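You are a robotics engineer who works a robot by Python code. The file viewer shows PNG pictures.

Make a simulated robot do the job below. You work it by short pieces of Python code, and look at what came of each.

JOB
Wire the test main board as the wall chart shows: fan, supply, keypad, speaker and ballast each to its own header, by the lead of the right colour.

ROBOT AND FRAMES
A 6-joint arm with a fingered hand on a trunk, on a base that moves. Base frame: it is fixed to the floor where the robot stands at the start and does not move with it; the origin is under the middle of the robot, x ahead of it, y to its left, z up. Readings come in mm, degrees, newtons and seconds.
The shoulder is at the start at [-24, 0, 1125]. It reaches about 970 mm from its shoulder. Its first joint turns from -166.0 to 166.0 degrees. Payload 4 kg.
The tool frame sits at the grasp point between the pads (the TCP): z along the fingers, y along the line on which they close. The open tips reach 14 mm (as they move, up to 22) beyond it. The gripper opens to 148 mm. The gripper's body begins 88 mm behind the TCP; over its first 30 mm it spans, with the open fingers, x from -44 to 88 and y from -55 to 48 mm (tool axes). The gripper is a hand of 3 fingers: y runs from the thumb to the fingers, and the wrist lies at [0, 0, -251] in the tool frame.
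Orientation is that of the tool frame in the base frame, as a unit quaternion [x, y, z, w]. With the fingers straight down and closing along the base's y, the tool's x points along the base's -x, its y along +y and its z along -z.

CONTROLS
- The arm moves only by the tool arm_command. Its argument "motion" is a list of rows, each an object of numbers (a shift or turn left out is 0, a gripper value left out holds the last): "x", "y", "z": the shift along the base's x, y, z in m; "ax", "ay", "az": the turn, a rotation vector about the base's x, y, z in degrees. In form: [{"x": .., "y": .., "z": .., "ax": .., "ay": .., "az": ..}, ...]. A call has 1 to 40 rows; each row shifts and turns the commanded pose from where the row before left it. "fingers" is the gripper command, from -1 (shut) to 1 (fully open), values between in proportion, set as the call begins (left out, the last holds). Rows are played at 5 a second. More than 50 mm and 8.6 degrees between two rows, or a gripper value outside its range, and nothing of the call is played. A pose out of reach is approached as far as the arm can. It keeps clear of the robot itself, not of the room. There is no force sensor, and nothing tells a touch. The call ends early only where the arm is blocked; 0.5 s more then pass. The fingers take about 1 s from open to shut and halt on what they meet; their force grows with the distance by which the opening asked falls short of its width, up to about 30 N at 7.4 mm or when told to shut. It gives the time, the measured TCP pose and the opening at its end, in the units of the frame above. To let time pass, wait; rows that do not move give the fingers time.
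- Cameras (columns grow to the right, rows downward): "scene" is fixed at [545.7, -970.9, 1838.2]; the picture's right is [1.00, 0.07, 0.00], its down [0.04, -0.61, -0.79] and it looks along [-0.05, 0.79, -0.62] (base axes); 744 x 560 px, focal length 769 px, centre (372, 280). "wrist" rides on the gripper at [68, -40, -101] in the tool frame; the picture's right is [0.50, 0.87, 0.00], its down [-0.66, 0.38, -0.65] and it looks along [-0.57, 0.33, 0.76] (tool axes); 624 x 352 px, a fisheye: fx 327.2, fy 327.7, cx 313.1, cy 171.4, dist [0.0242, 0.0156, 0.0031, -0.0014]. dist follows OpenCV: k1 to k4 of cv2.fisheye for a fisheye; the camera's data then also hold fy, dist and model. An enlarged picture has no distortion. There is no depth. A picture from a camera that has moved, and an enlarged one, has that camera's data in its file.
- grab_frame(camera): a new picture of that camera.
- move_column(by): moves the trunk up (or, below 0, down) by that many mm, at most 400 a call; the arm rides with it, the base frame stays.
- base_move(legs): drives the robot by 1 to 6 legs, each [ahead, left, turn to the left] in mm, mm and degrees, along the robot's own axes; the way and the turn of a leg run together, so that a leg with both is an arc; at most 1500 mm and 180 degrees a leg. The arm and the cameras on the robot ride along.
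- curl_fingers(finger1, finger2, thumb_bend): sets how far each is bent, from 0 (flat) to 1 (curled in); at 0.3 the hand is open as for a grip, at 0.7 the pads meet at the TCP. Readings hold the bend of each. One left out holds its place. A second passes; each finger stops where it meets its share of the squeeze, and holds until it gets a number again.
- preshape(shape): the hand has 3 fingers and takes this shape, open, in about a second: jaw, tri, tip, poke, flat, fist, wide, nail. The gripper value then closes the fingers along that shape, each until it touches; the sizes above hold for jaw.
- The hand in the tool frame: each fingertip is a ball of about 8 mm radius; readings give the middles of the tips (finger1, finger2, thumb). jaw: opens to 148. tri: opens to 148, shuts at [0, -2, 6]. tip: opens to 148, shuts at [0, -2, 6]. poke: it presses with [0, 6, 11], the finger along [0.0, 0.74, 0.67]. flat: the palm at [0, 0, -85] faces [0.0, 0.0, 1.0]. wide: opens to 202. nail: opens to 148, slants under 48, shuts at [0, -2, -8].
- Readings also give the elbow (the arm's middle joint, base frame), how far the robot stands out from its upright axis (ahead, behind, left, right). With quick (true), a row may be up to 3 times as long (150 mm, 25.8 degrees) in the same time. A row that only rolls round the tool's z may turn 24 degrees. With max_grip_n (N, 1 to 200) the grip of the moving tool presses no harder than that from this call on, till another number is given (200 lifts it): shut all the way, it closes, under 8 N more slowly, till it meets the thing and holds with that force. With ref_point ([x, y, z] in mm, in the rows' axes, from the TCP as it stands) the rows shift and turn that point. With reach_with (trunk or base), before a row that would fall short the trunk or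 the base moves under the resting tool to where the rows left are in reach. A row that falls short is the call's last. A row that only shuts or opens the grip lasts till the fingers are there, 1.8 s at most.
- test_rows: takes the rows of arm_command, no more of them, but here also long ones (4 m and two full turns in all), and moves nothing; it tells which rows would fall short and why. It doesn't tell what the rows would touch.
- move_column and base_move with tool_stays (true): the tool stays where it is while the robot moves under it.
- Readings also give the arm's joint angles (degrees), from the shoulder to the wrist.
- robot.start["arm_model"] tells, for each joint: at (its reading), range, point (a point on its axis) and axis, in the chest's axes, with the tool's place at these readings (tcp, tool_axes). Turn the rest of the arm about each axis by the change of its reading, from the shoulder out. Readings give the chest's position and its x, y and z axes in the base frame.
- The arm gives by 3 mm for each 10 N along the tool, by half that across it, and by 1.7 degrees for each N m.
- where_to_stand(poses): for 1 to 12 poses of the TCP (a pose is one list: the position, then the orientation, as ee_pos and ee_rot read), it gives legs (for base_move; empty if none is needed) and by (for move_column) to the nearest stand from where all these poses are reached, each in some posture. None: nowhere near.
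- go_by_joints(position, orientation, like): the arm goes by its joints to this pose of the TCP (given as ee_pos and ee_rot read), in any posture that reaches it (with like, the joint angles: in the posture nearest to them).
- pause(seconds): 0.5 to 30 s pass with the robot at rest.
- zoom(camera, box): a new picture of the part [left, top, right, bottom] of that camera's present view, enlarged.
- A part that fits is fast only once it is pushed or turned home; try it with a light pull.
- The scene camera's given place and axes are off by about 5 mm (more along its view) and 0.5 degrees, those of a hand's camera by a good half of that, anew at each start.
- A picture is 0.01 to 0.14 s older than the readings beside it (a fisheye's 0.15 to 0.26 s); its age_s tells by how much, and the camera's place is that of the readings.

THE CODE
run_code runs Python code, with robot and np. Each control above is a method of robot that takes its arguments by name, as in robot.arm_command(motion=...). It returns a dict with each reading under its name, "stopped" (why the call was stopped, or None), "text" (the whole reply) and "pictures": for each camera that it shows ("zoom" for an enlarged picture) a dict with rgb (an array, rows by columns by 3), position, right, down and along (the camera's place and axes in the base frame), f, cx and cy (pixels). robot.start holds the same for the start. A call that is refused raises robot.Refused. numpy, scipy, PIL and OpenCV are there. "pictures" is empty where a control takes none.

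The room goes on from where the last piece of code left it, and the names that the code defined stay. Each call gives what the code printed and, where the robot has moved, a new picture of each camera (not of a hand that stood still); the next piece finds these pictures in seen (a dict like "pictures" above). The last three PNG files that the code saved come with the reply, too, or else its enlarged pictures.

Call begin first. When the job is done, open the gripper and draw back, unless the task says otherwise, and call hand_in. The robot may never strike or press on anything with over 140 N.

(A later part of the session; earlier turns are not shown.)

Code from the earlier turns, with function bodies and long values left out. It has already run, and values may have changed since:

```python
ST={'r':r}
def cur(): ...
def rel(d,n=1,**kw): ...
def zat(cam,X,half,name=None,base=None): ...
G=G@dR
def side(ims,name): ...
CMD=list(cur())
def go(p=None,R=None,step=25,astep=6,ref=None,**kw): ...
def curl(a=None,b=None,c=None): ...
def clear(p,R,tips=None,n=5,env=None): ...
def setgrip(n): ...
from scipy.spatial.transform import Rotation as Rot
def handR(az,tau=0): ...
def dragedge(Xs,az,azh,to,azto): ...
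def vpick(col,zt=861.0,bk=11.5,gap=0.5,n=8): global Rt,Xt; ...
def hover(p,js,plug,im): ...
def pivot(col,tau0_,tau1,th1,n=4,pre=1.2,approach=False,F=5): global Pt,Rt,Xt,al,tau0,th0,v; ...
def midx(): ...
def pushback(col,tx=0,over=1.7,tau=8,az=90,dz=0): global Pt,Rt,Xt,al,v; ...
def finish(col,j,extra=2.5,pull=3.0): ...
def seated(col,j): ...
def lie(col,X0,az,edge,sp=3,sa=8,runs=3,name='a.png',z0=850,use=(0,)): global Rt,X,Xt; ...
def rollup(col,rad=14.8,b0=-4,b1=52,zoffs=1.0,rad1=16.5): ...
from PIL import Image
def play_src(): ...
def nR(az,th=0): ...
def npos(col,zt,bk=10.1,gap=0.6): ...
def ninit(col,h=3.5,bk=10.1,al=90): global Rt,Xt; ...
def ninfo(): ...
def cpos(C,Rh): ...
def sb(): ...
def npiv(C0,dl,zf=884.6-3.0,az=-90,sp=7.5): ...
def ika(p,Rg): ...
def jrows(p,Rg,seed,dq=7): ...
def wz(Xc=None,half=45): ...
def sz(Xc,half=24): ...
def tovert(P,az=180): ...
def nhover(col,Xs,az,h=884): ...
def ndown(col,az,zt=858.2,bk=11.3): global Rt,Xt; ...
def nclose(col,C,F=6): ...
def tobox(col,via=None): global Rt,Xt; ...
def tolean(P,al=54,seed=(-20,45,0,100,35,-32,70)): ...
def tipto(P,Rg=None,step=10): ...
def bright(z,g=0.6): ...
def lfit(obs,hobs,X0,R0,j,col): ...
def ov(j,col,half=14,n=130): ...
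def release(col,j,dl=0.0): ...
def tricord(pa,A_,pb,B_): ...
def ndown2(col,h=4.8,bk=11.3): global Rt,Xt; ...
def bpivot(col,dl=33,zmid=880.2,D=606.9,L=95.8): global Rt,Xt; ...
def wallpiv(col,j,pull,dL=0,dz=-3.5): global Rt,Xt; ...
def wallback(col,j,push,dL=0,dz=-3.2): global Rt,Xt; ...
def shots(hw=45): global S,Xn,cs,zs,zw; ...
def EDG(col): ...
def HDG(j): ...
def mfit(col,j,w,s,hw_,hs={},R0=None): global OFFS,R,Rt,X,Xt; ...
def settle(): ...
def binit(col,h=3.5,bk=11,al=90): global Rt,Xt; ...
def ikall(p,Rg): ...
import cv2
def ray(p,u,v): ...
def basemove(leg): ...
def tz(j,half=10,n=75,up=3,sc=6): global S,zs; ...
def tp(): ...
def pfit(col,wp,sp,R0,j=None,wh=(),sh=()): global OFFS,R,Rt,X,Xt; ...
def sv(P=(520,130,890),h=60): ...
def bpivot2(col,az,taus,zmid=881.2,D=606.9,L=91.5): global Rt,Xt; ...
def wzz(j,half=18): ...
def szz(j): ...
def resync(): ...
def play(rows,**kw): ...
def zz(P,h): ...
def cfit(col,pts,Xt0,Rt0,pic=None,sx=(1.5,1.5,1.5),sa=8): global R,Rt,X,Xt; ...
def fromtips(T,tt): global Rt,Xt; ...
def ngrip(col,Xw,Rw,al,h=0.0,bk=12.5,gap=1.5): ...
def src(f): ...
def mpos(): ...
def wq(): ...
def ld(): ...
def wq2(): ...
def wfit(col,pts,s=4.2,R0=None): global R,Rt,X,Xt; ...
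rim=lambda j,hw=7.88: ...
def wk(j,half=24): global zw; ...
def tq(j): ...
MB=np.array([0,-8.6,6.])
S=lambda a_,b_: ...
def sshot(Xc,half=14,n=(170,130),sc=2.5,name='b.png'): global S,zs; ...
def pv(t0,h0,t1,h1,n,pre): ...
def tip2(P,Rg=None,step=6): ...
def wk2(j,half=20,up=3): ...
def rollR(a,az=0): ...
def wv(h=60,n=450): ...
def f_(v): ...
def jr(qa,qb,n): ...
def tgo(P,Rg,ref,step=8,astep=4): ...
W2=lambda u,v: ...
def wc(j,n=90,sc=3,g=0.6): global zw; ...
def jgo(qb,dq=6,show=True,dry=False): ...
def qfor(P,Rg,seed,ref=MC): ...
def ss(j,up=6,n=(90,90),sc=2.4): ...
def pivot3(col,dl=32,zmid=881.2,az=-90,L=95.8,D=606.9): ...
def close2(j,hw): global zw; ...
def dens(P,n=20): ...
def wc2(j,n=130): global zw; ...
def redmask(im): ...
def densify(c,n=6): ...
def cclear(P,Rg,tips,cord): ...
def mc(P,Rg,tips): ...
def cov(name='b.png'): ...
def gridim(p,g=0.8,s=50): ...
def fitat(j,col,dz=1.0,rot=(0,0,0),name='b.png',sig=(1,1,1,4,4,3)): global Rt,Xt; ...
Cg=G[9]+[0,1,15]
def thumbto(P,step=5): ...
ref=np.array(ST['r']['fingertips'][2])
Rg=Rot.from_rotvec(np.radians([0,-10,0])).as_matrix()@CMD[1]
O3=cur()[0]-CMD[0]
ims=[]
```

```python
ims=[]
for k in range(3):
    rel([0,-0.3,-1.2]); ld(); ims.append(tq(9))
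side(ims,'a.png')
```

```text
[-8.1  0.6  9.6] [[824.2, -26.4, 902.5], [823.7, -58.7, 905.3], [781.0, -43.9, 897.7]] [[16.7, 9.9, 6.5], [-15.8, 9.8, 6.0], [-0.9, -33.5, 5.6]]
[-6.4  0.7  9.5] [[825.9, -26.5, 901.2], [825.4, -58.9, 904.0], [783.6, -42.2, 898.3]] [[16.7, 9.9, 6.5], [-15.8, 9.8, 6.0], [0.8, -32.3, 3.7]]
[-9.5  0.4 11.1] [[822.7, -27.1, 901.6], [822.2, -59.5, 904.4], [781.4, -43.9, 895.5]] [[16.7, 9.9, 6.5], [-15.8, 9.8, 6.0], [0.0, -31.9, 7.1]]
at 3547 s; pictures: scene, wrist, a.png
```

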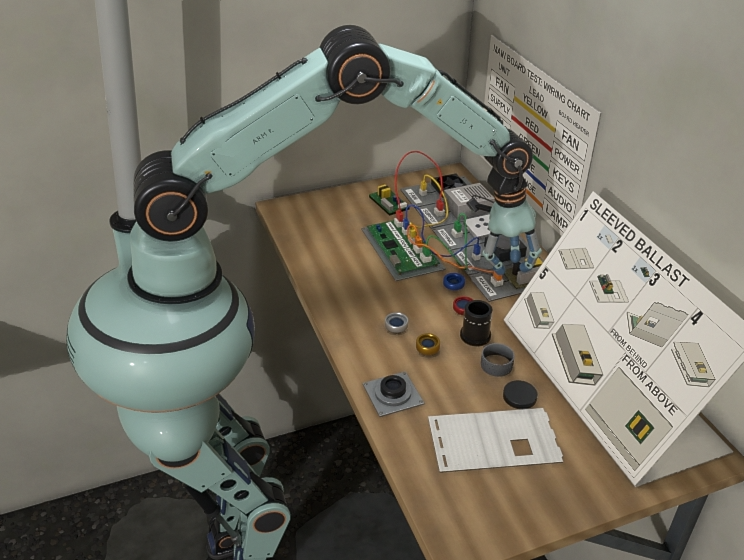

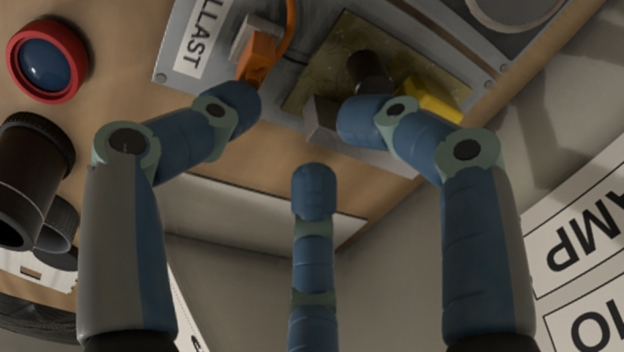

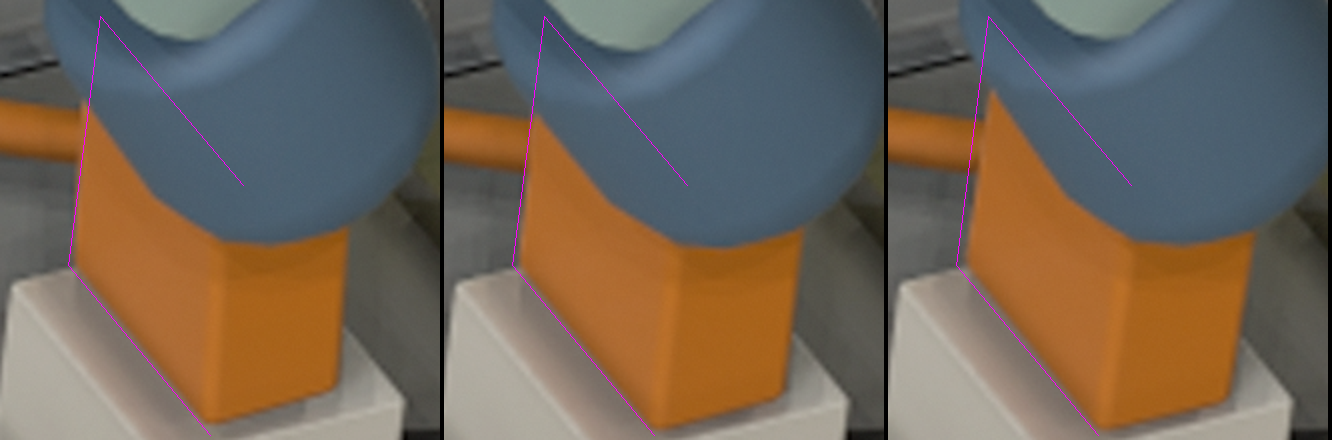

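```python
rel([0,0,2],n=3); rel([0,0,10],n=3); ld()
side([tq(9),zz(G[9]+[-15,15,20],30)[60:500]],'a.png')
```

```text
[-7.6  1.5  9.7] [[824.7, -26.1, 912.2], [824.1, -58.4, 915.0], [781.1, -42.6, 906.8]] [[16.7, 9.9, 6.5], [-15.8, 9.8, 6.0], [0.0, -34.0, 5.9]]
at 3549 s; pictures: scene, wrist, a.png
```

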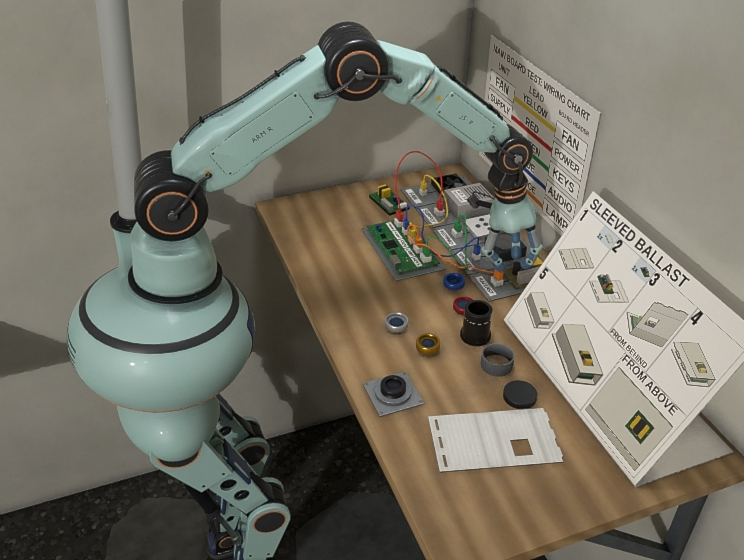

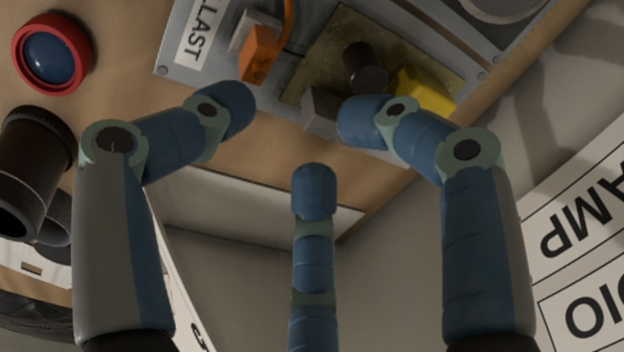

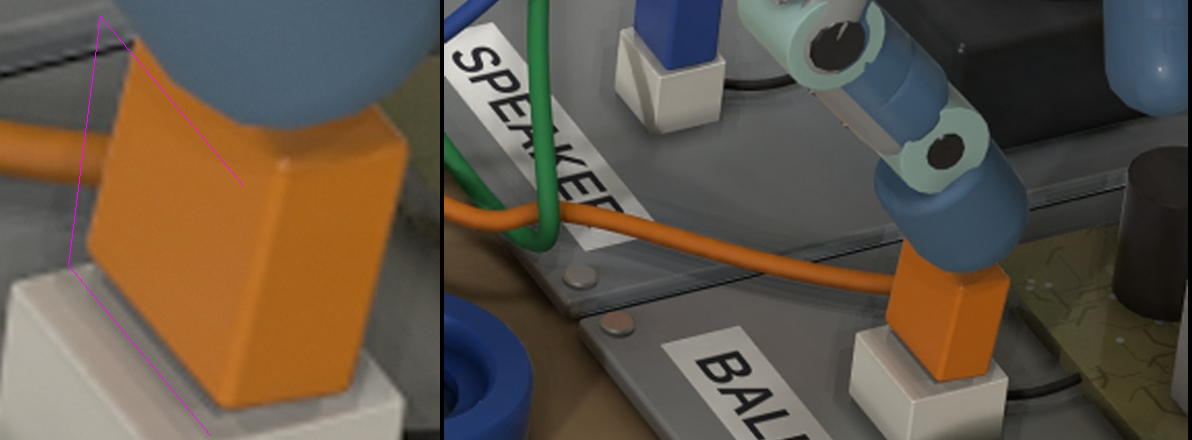

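```python
O3=cur()[0]-CMD[0]; Rg=handR(-90,0); curl(None,None,0.5)
print(tgo(np.array([800,-25,945.])-O3,Rg,MB,step=10),tgo(np.array([785,-5,930.])-O3,Rg,MB,step=10))
fitat(9,'orange',rot=(-3,6,0))
pw=zat('wrist',G[9]+[-12,25,10],70); ps=zat('scene',G[9]+[-20,25,12],28); side([gridim(pw),gridim(ps,1)],'a.png')
```

```text
True True
gfit [(376.8, 0.0, 0.0), (358.1, 0.4, 1.6), (356.2, 0.4, 1.9)] (632.3, 607.1, array([98.4, 98.5]))
plug [781.7 -33.3 867.1] nose [-0.118, -0.023, -0.993] wid [-0.022, 1.0, -0.021] offs [ 1.2 -0.3  0.5]
alpha 6.2 nx -1.0 tips in plug [[40.5, 15.8, -64.0], [8.0, 15.1, -64.0], [25.3, -39.0, -58.6]]
9 shoulder [-1.1 -0.1 -0.7] tip [-1.5 -0.5 -0.4] rot [-1.3  6.8  1.2]
at 3552 s; pictures: scene, wrist, b.png, a.png
```

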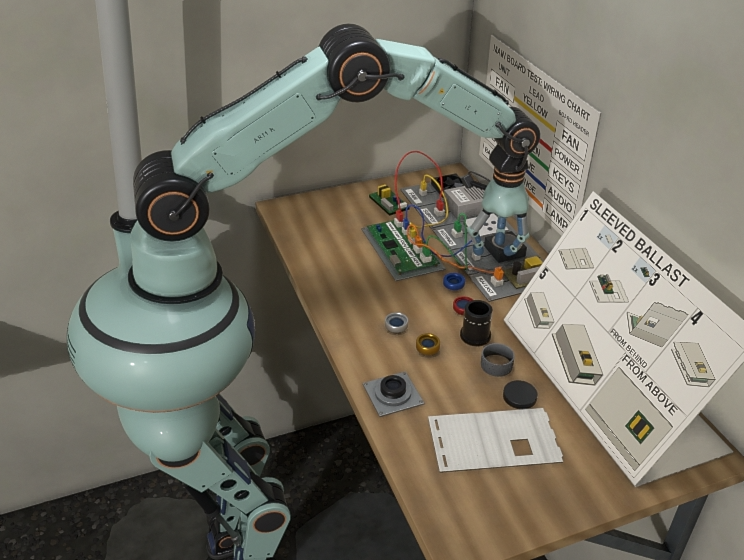

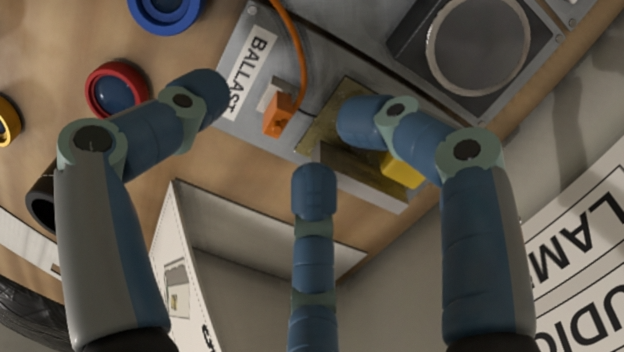

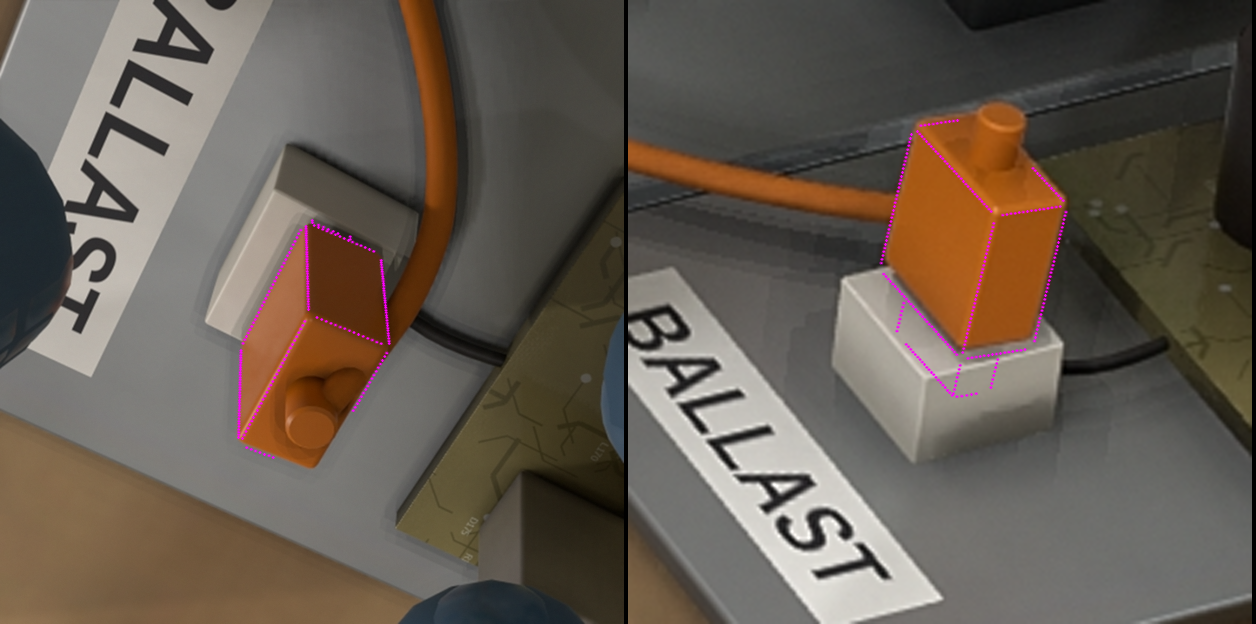

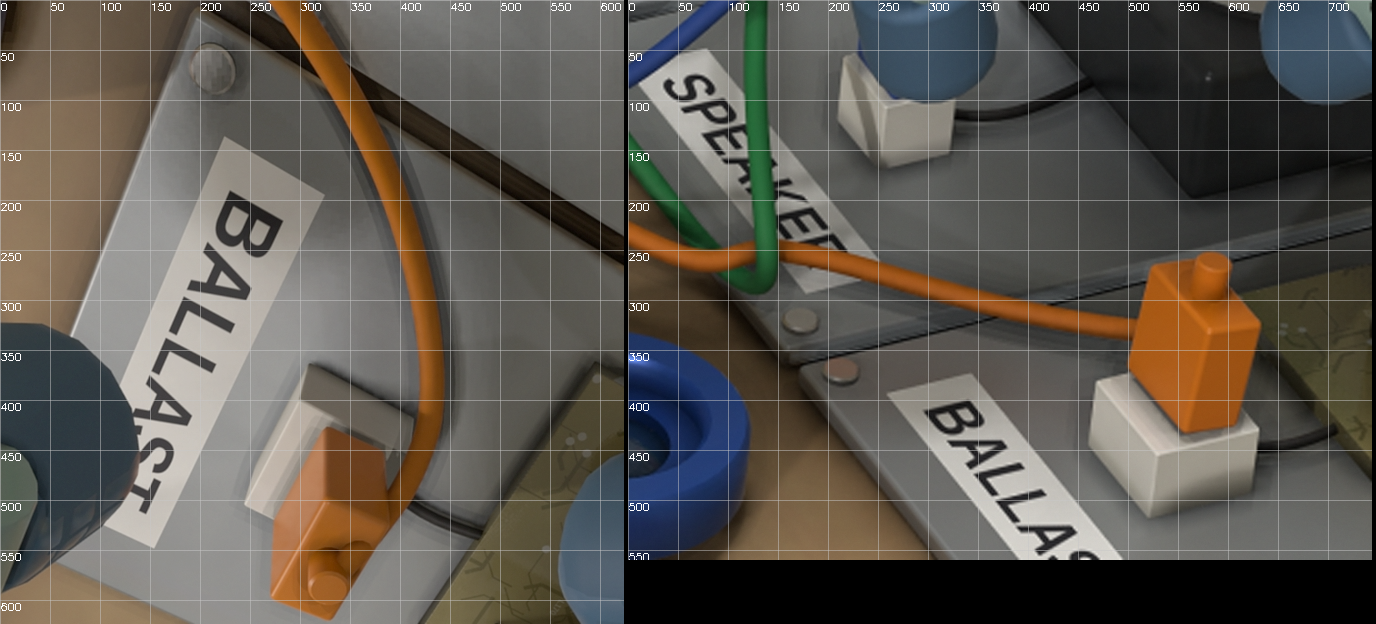

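```python
curl(0.66,0.66,0.56)
O3=cur()[0]-CMD[0]; ref=np.array(ST['r']['fingertips'][2])
Rg=Rot.from_rotvec(np.radians([0,-8,0])).as_matrix()@handR(-82,0)
print(tgo(np.array([740,10,985.])-O3,Rg,ref,step=15),tgo(np.array([669,104,975.])-O3,Rg,ref,step=15))
O3=cur()[0]-CMD[0]; print(tgo(np.array([669,104,935.])-O3,Rg,ref,step=10)); ld()
side([cv2.resize(bright(zat('wrist',G[3]+[0,-8,25],70),0.7),(560,560)),zz(G[3]+[5,-5,30],36)],'a.png')
```

```text
True True
True
[-8.   0.2  6.7] [[706.5, 122.9, 937.2], [711.3, 95.6, 938.5], [668.0, 102.8, 932.4]] [[14.3, 7.2, 6.1], [-13.5, 8.3, 5.5], [-0.3, -34.0, 5.9]]
at 3558 s; pictures: scene, wrist, a.png
```

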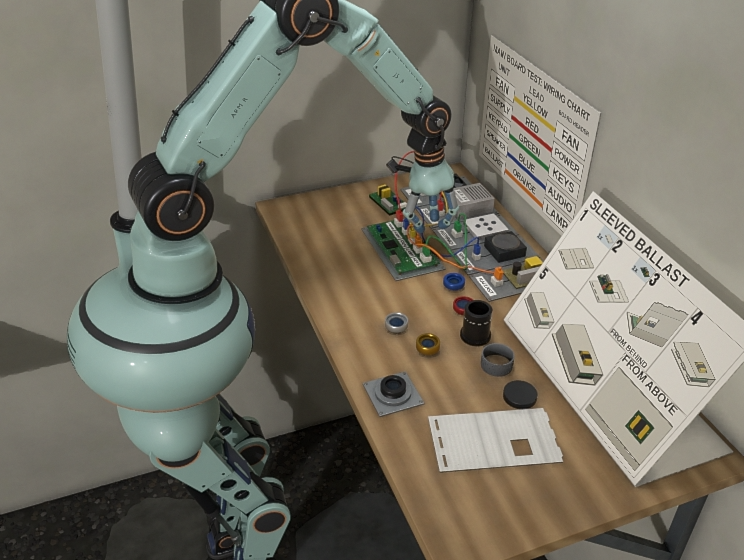

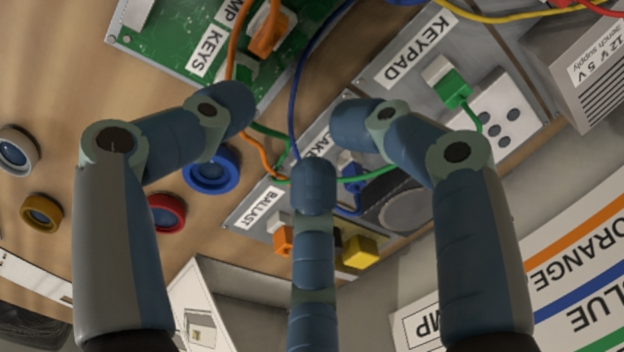

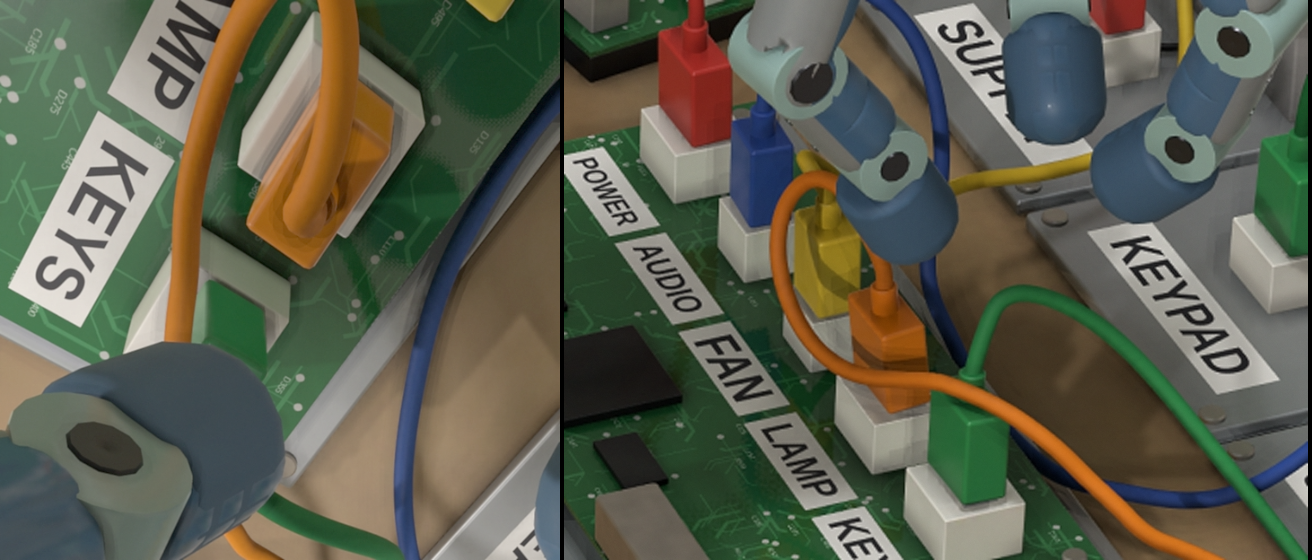

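```python
O3=cur()[0]-CMD[0]; thumbto([669.0,107.5,918]); O3=(O3+cur()[0]-CMD[0])/2; thumbto([669.0,108.0,910.5],step=3); ld()
def wt_(j,up=22,h=45,dl=-6): return cv2.resize(bright(zat('wrist',G[j]+[0,dl,up],h),0.7),(440,440))
side([wt_(3),tq(3),cv2.resize(zz(G[3]+[5,-5,25],30),(585,440))],'a.png')
```

```text
[-6.5 -1.5  9.3] [[707.9, 126.8, 917.3], [712.7, 99.5, 918.6], [669.4, 106.7, 912.5]] [[14.3, 7.2, 6.1], [-13.5, 8.3, 5.5], [-0.3, -34.0, 5.9]]
at 3560 s; pictures: scene, wrist, a.png
```

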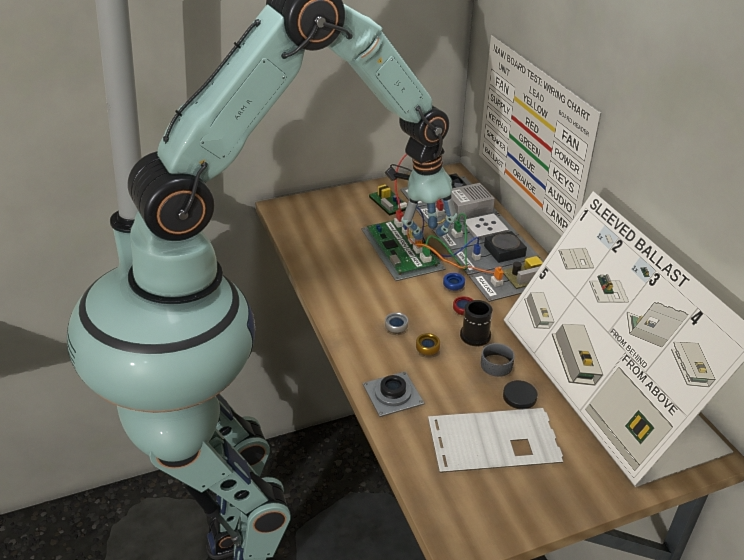

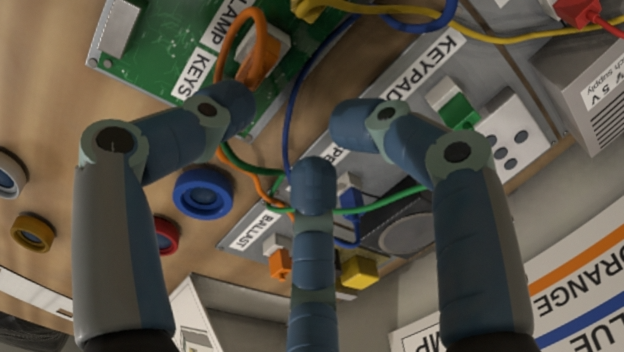

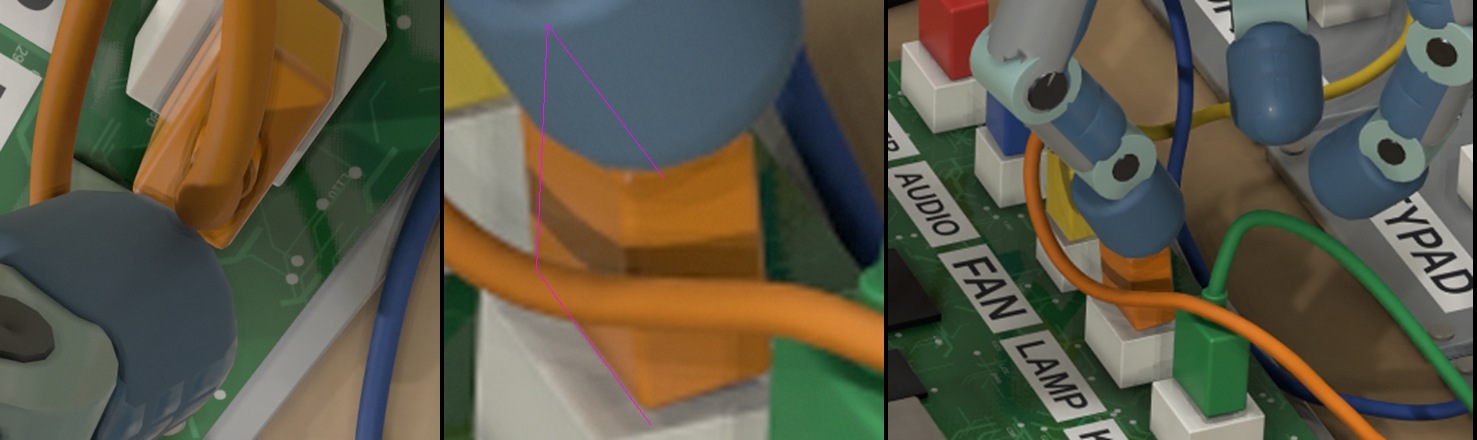

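```python
rel([-0.3,1.5,-4.5],n=2); ld(); ims=[tq(3)]
for k in range(3):
    rel([0.5,0,-1.4]); ld(); ims.append(tq(3))
side(ims,'a.png')
```

```text
[-6.8 -0.   8.9] [[707.3, 129.8, 912.4], [712.1, 102.4, 913.7], [668.8, 109.6, 907.6]] [[14.3, 7.2, 6.1], [-13.5, 8.3, 5.5], [-0.3, -34.0, 5.9]]
[-7.4 -1.1  8.9] [[707.1, 128.7, 911.0], [711.9, 101.4, 912.3], [668.9, 109.5, 906.8]] [[14.3, 7.2, 6.1], [-13.5, 8.3, 5.5], [0.5, -33.5, 5.4]]
[-8.4 -1.4 10.5] [[706.6, 128.4, 911.2], [711.4, 101.0, 912.5], [669.6, 109.8, 906.8]] [[14.3, 7.2, 6.1], [-13.5, 8.3, 5.5], [1.1, -32.3, 5.7]]
[-8.1 -0.7 10.2] [[707.4, 129.1, 909.4], [712.2, 101.8, 910.8], [668.1, 108.7, 906.1]] [[14.3, 7.2, 6.1], [-13.5, 8.3, 5.5], [-0.4, -34.7, 4.5]]
at 3562 s; pictures: scene, wrist, a.png
```

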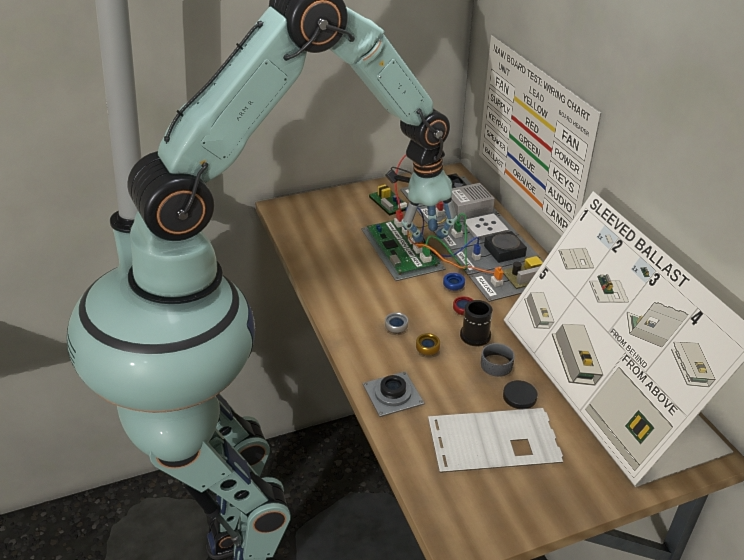

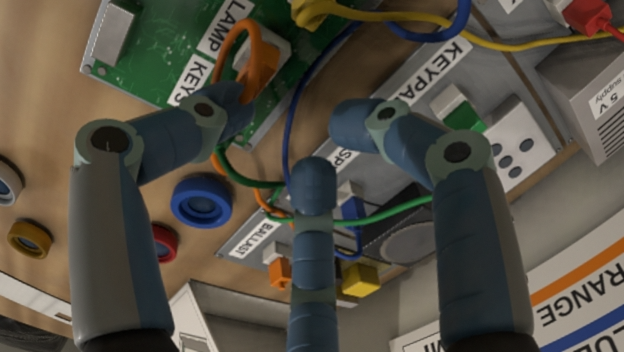

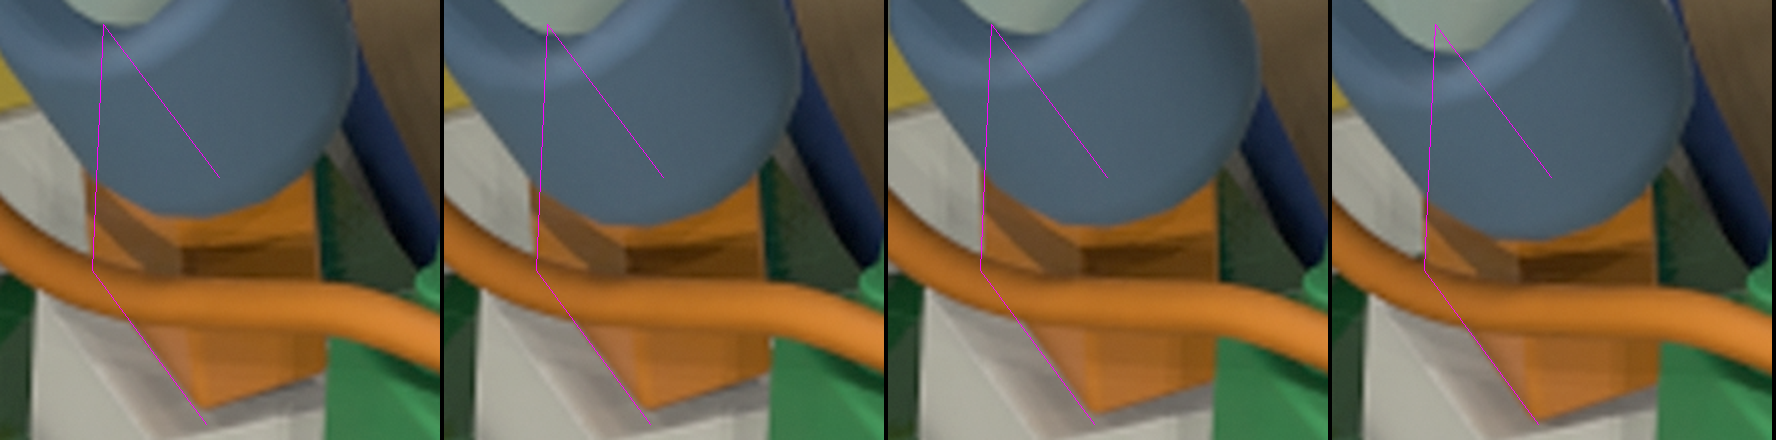

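```python
ims=[]
for d in ([1.0,0,-0.8],[1.0,0,-0.5],[0.6,0,-0.4]):
    rel(d); ld(); ims.append(tq(3))
ims.append(wt_(3,up=12))
side(ims,'a.png')
```

```text
[-8.6 -1.4 11.6] [[707.9, 128.5, 910.0], [712.8, 101.1, 911.3], [671.3, 109.1, 906.1]] [[14.3, 7.2, 6.1], [-13.5, 8.3, 5.5], [0.3, -32.0, 5.6]]
[-9.7  0.1 11. ] [[707.8, 129.9, 908.9], [712.7, 102.5, 910.3], [666.9, 109.3, 903.0]] [[14.3, 7.2, 6.1], [-13.5, 8.3, 5.5], [-0.3, -36.6, 6.9]]
[-8.  -0.3  8.9] [[710.1, 129.5, 906.4], [714.9, 102.2, 907.8], [671.5, 110.4, 905.7]] [[14.3, 7.2, 6.1], [-13.5, 8.3, 5.5], [0.7, -33.5, 2.1]]
at 3565 s; pictures: scene, wrist, a.png
```

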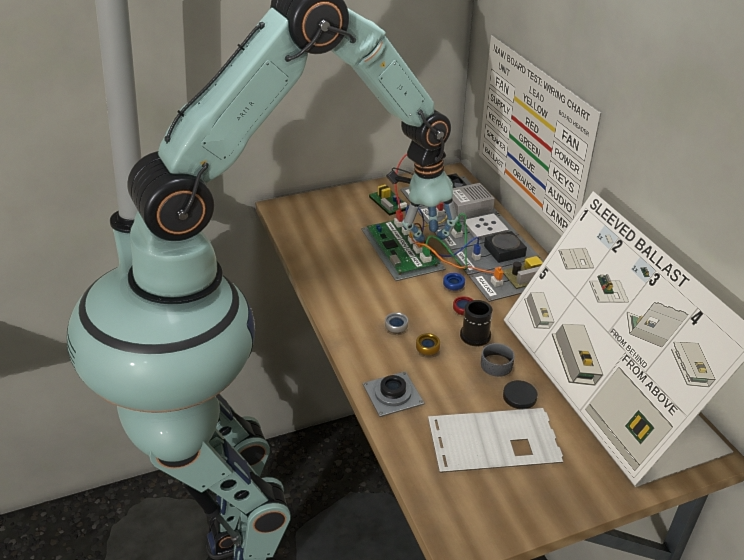

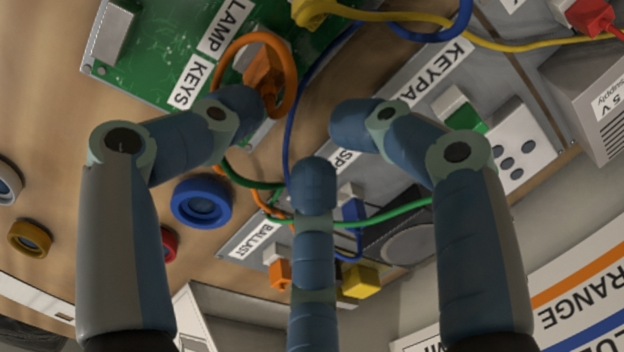

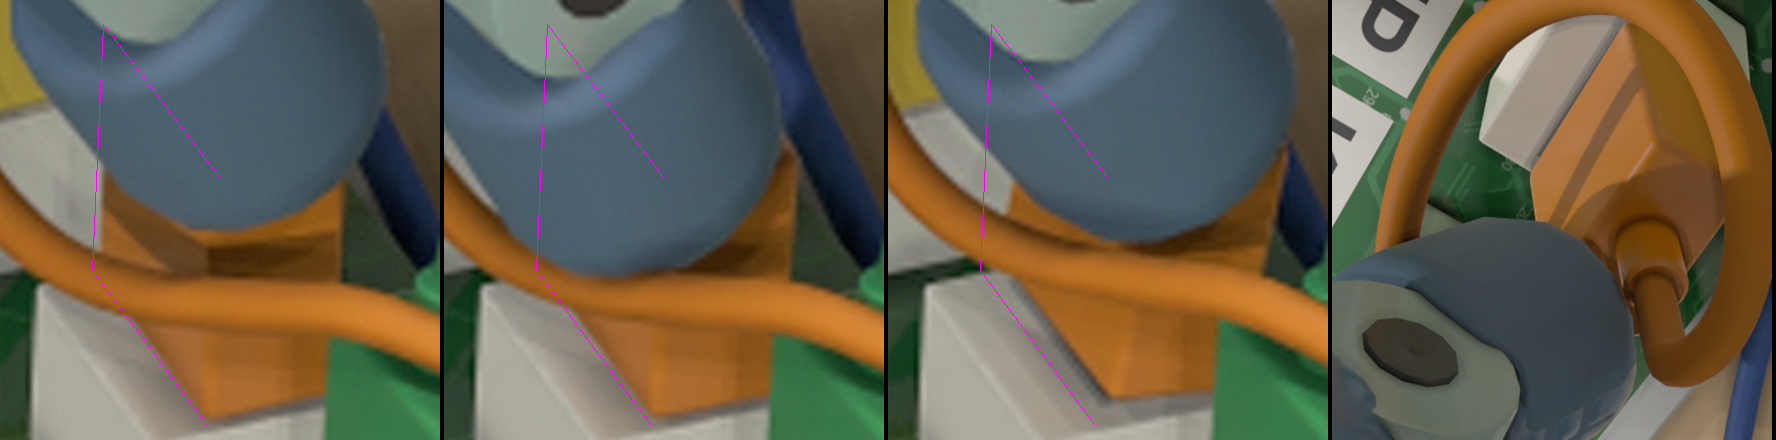

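```python
rel([-3,-0.5,2.5],n=2); ims=[tq(3)]; ld()
rel([0,-0.5,12],n=3); ims.append(tq(3)); ld(); ims.append(wt_(3,up=12))
side(ims,'a.png')
```

```text
[-9.9 -1.3 10.3] [[705.3, 128.0, 910.4], [710.0, 100.7, 911.7], [671.1, 109.3, 902.8]] [[14.3, 7.2, 6.1], [-13.5, 8.3, 5.5], [0.5, -29.9, 9.3]]
[-8.  -1.1  8.6] [[707.2, 127.7, 920.7], [712.0, 100.3, 922.0], [668.0, 108.6, 915.6]] [[14.3, 7.2, 6.1], [-13.5, 8.3, 5.5], [0.7, -34.6, 6.1]]
at 3567 s; pictures: scene, wrist, a.png
```

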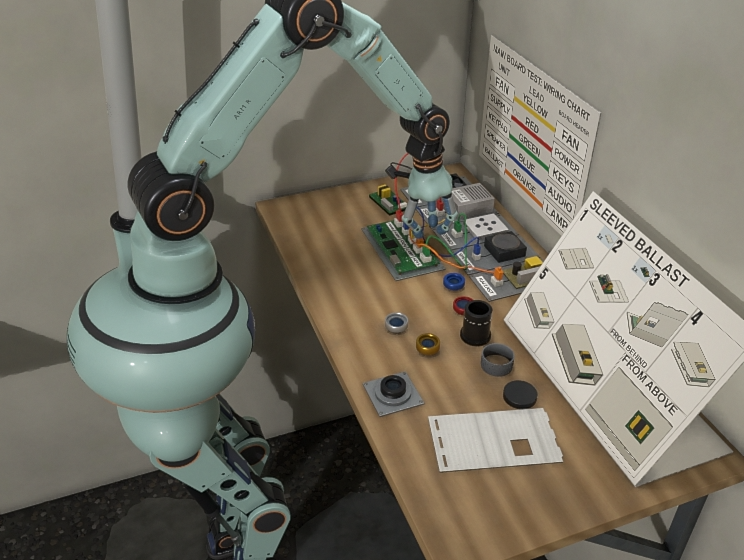

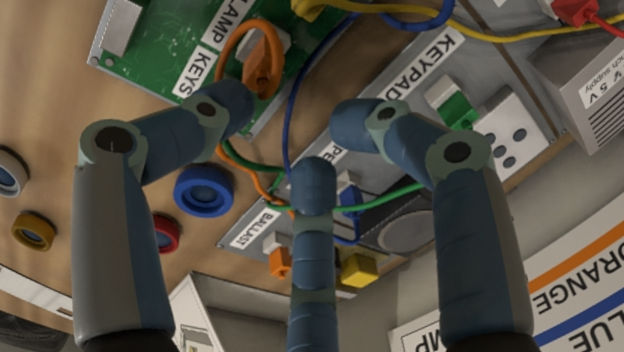

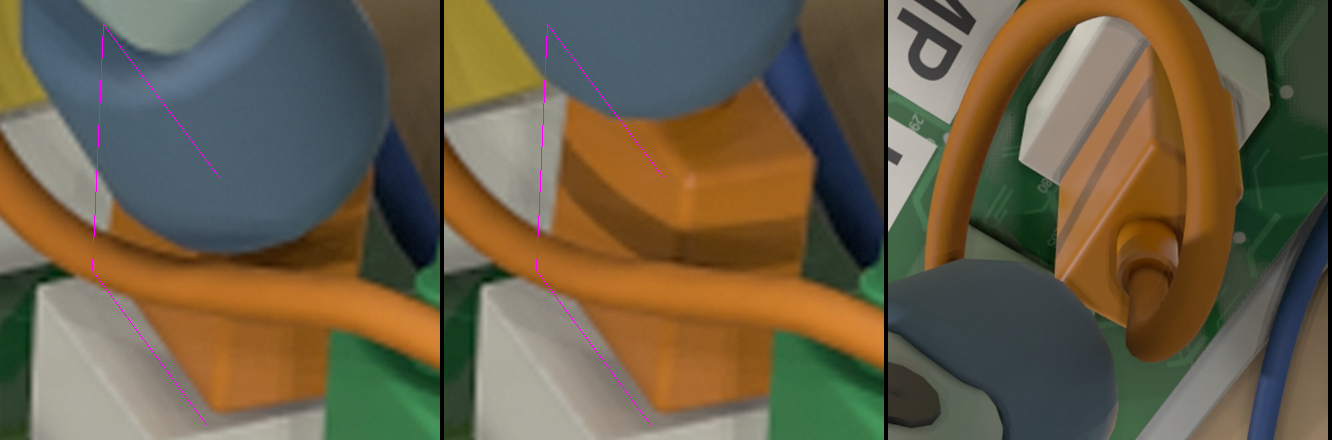

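```python
rel([0,0,25],n=3); O3=cur()[0]-CMD[0]; ref=np.array(ST['r']['fingertips'][2])
print(tgo(np.array([655,125,960.])-O3,CMD[1],ref,step=10))
fitat(3,'orange',rot=(0,5,0),name='b.png'); side([tq(2),tq(3),tq(4)],'a.png')
```

```text
True
gfit [(330.2, 0.0, 0.0), (322.9, 0.6, 3.5), (317.7, 1.3, 4.6)] (571.9, 544.6, array([85. , 83.4]))
plug [672.7 118.8 876.9] nose [-0.059, 0.036, -0.998] wid [-0.017, 0.999, 0.037] offs [ 0.4 -0.   0.3]
alpha 10.5 nx 3.6 tips in plug [[28.4, 16.9, -88.5], [1.0, 21.0, -91.0], [9.8, -22.4, -81.7]]
3 shoulder [ 0.  -0.1 -0.5] tip [-0.2  0.2 -0.4] rot [2.1 3.4 1.1]
at 3569 s; pictures: scene, wrist, b.png, a.png
```

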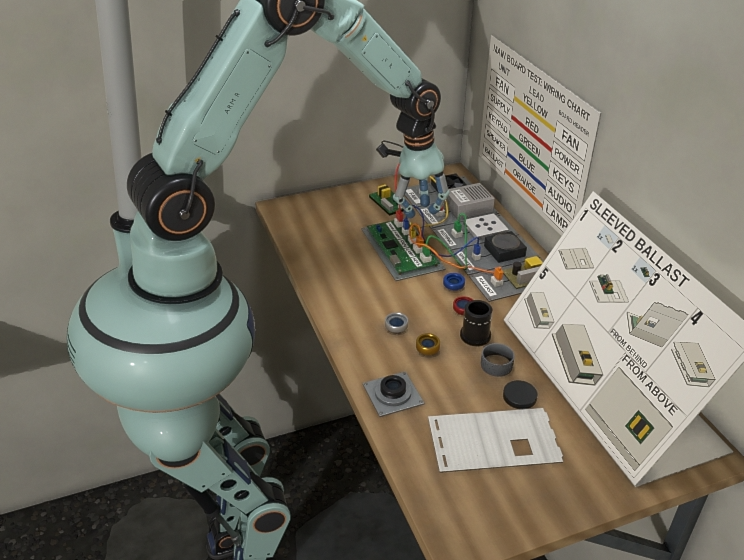

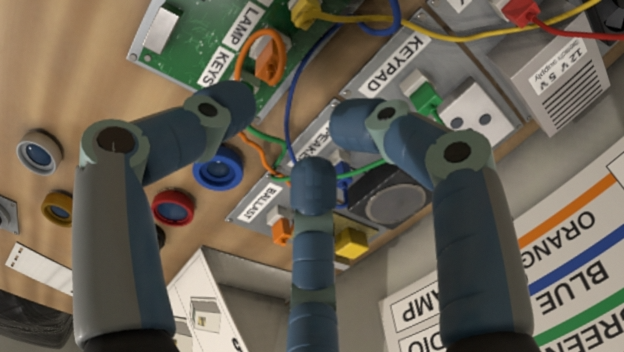

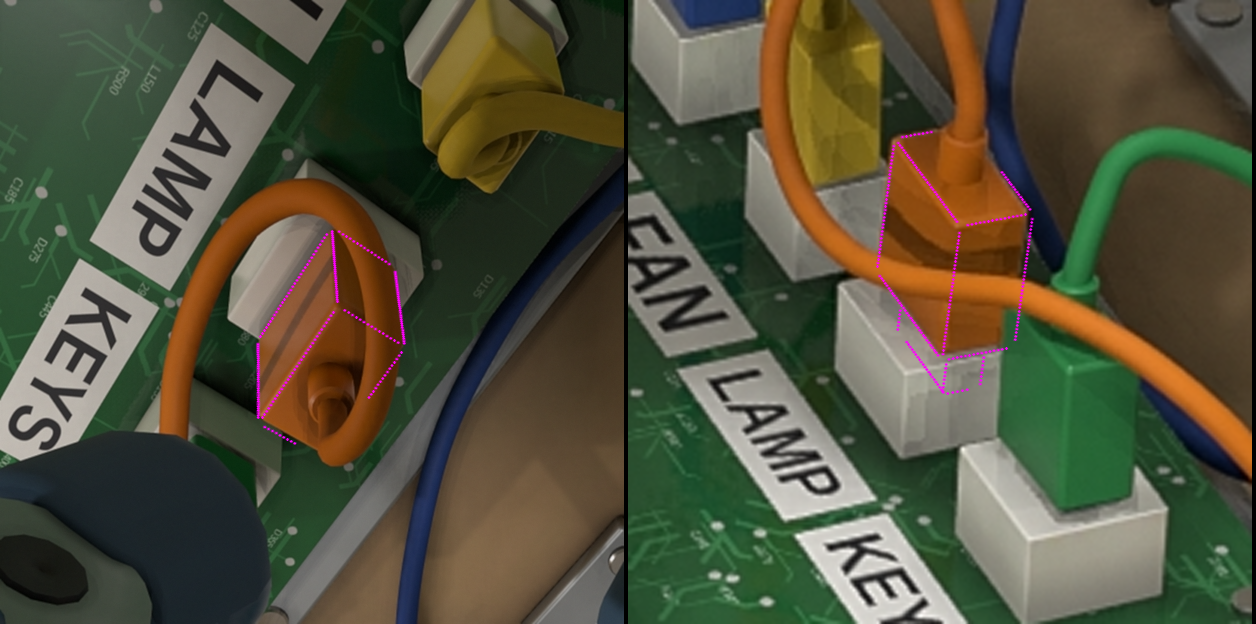

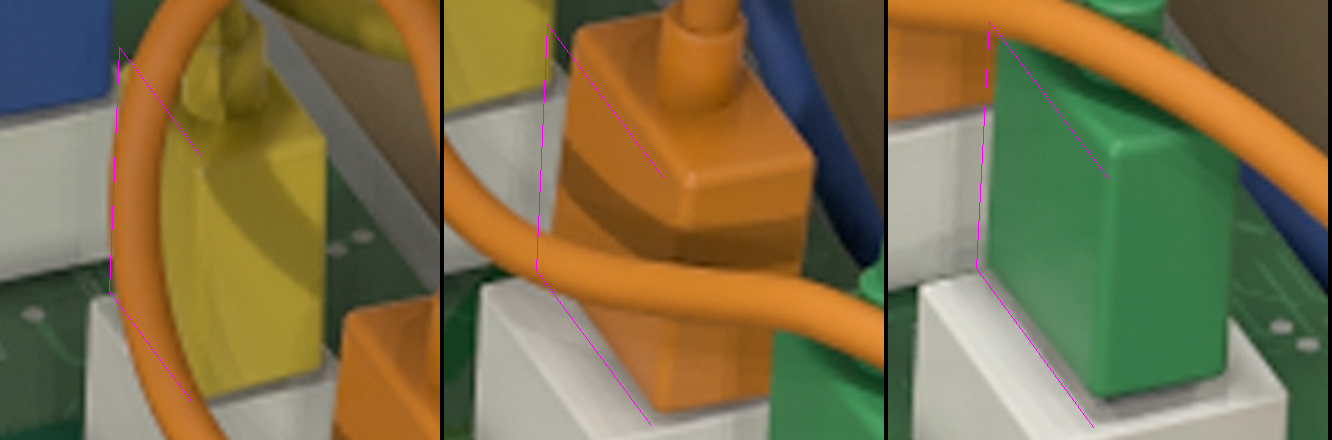

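```python
curl(0.61,0.61,0.56)
O3=cur()[0]-CMD[0]; ref=np.array(ST['r']['fingertips'][2])
Rg=Rot.from_rotvec(np.radians([0,-10,0])).as_matrix()@handR(-86,0)
print(tgo(np.array([671,73,950.])-O3,Rg,ref,step=12))
O3=cur()[0]-CMD[0]; print(tgo(np.array([672,73.5,925.])-O3,Rg,ref,step=8)); O3=(O3+cur()[0]-CMD[0])/2
thumbto([672.3,74.0,914],step=3); ld()
side([wt_(4),tq(4),cv2.resize(zz(G[4]+[10,-5,25],30),(585,440))],'a.png')
```

```text
True
True
[-7.6 -0.1  9.2] [[719.4, 98.9, 922.1], [721.2, 56.6, 923.4], [674.0, 74.7, 915.1]] [[21.6, 13.0, 6.5], [-20.7, 12.0, 5.8], [0.7, -34.6, 6.1]]
at 3574 s; pictures: scene, wrist, a.png
```

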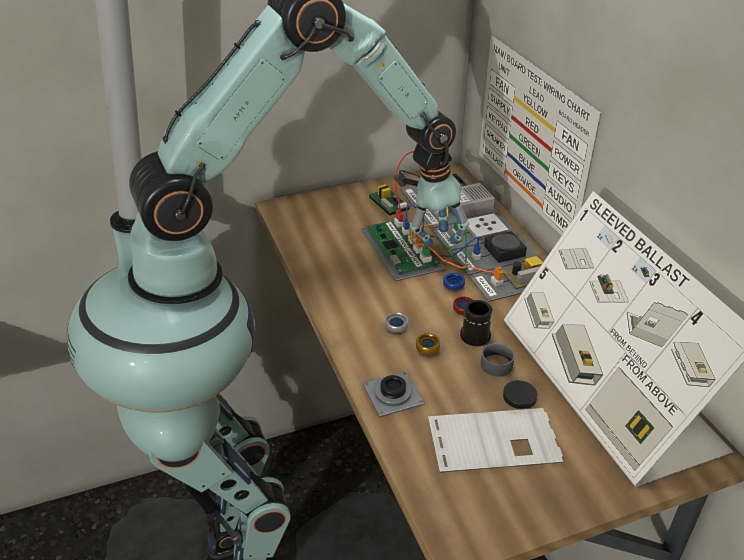

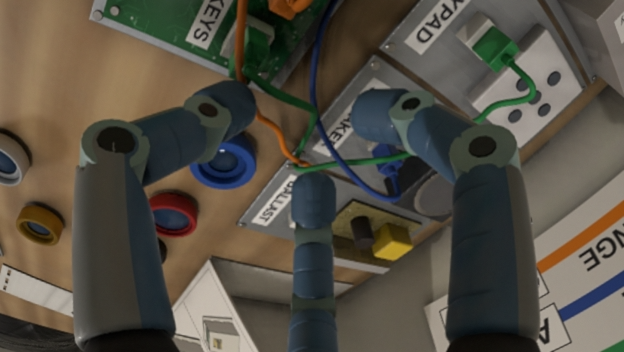

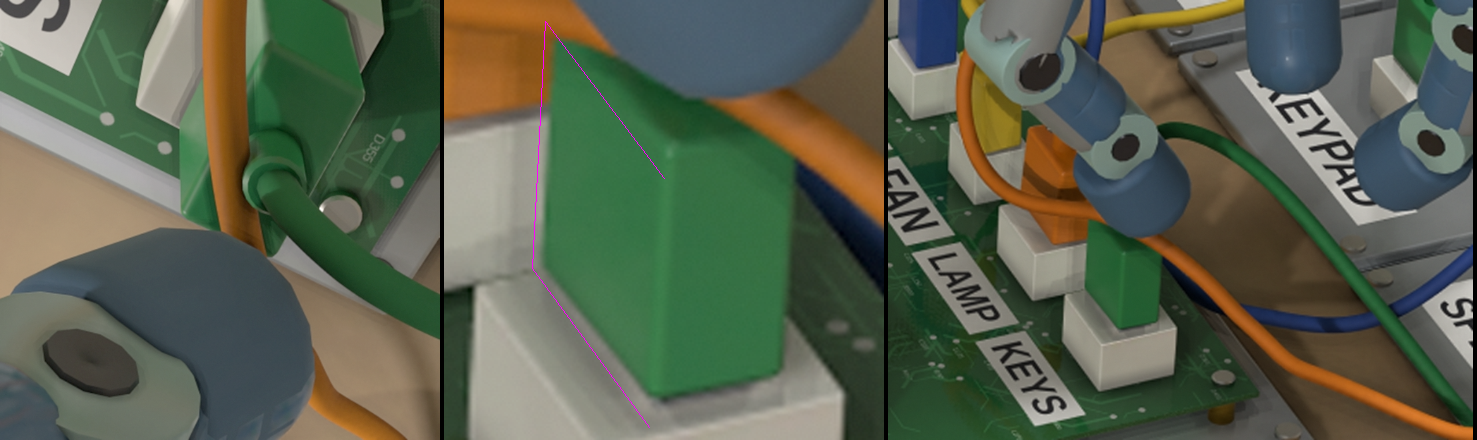

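```python
rel([-1.0,0.3,-4],n=2); ld(); ims=[tq(4)]
for k in range(3):
    rel([0,-0.2,-1.6]); ld(); ims.append(tq(4))
side(ims,'a.png'); Image.fromarray(wt_(4)).save('b.png')
```

```text
[-8.3  0.9  8.8] [[717.7, 100.1, 917.7], [719.5, 57.9, 919.0], [672.2, 75.9, 910.7]] [[21.6, 13.0, 6.5], [-20.7, 12.0, 5.8], [0.7, -34.6, 6.1]]
[-8.5 -0.4  9.2] [[717.6, 98.6, 916.5], [719.4, 56.4, 917.8], [672.1, 74.4, 909.5]] [[21.6, 13.0, 6.5], [-20.7, 12.0, 5.8], [0.7, -34.6, 6.1]]
[-7.7 -0.2  9.2] [[718.3, 98.6, 914.9], [720.1, 56.3, 916.2], [672.9, 74.4, 907.9]] [[21.6, 13.0, 6.5], [-20.7, 12.0, 5.8], [0.7, -34.6, 6.1]]
[-8.6 -0.5  9.2] [[717.5, 98.1, 913.3], [719.2, 55.9, 914.6], [672.0, 73.9, 906.3]] [[21.6, 13.0, 6.5], [-20.7, 12.0, 5.8], [0.7, -34.6, 6.1]]
at 3576 s; pictures: scene, wrist, a.png, b.png
```

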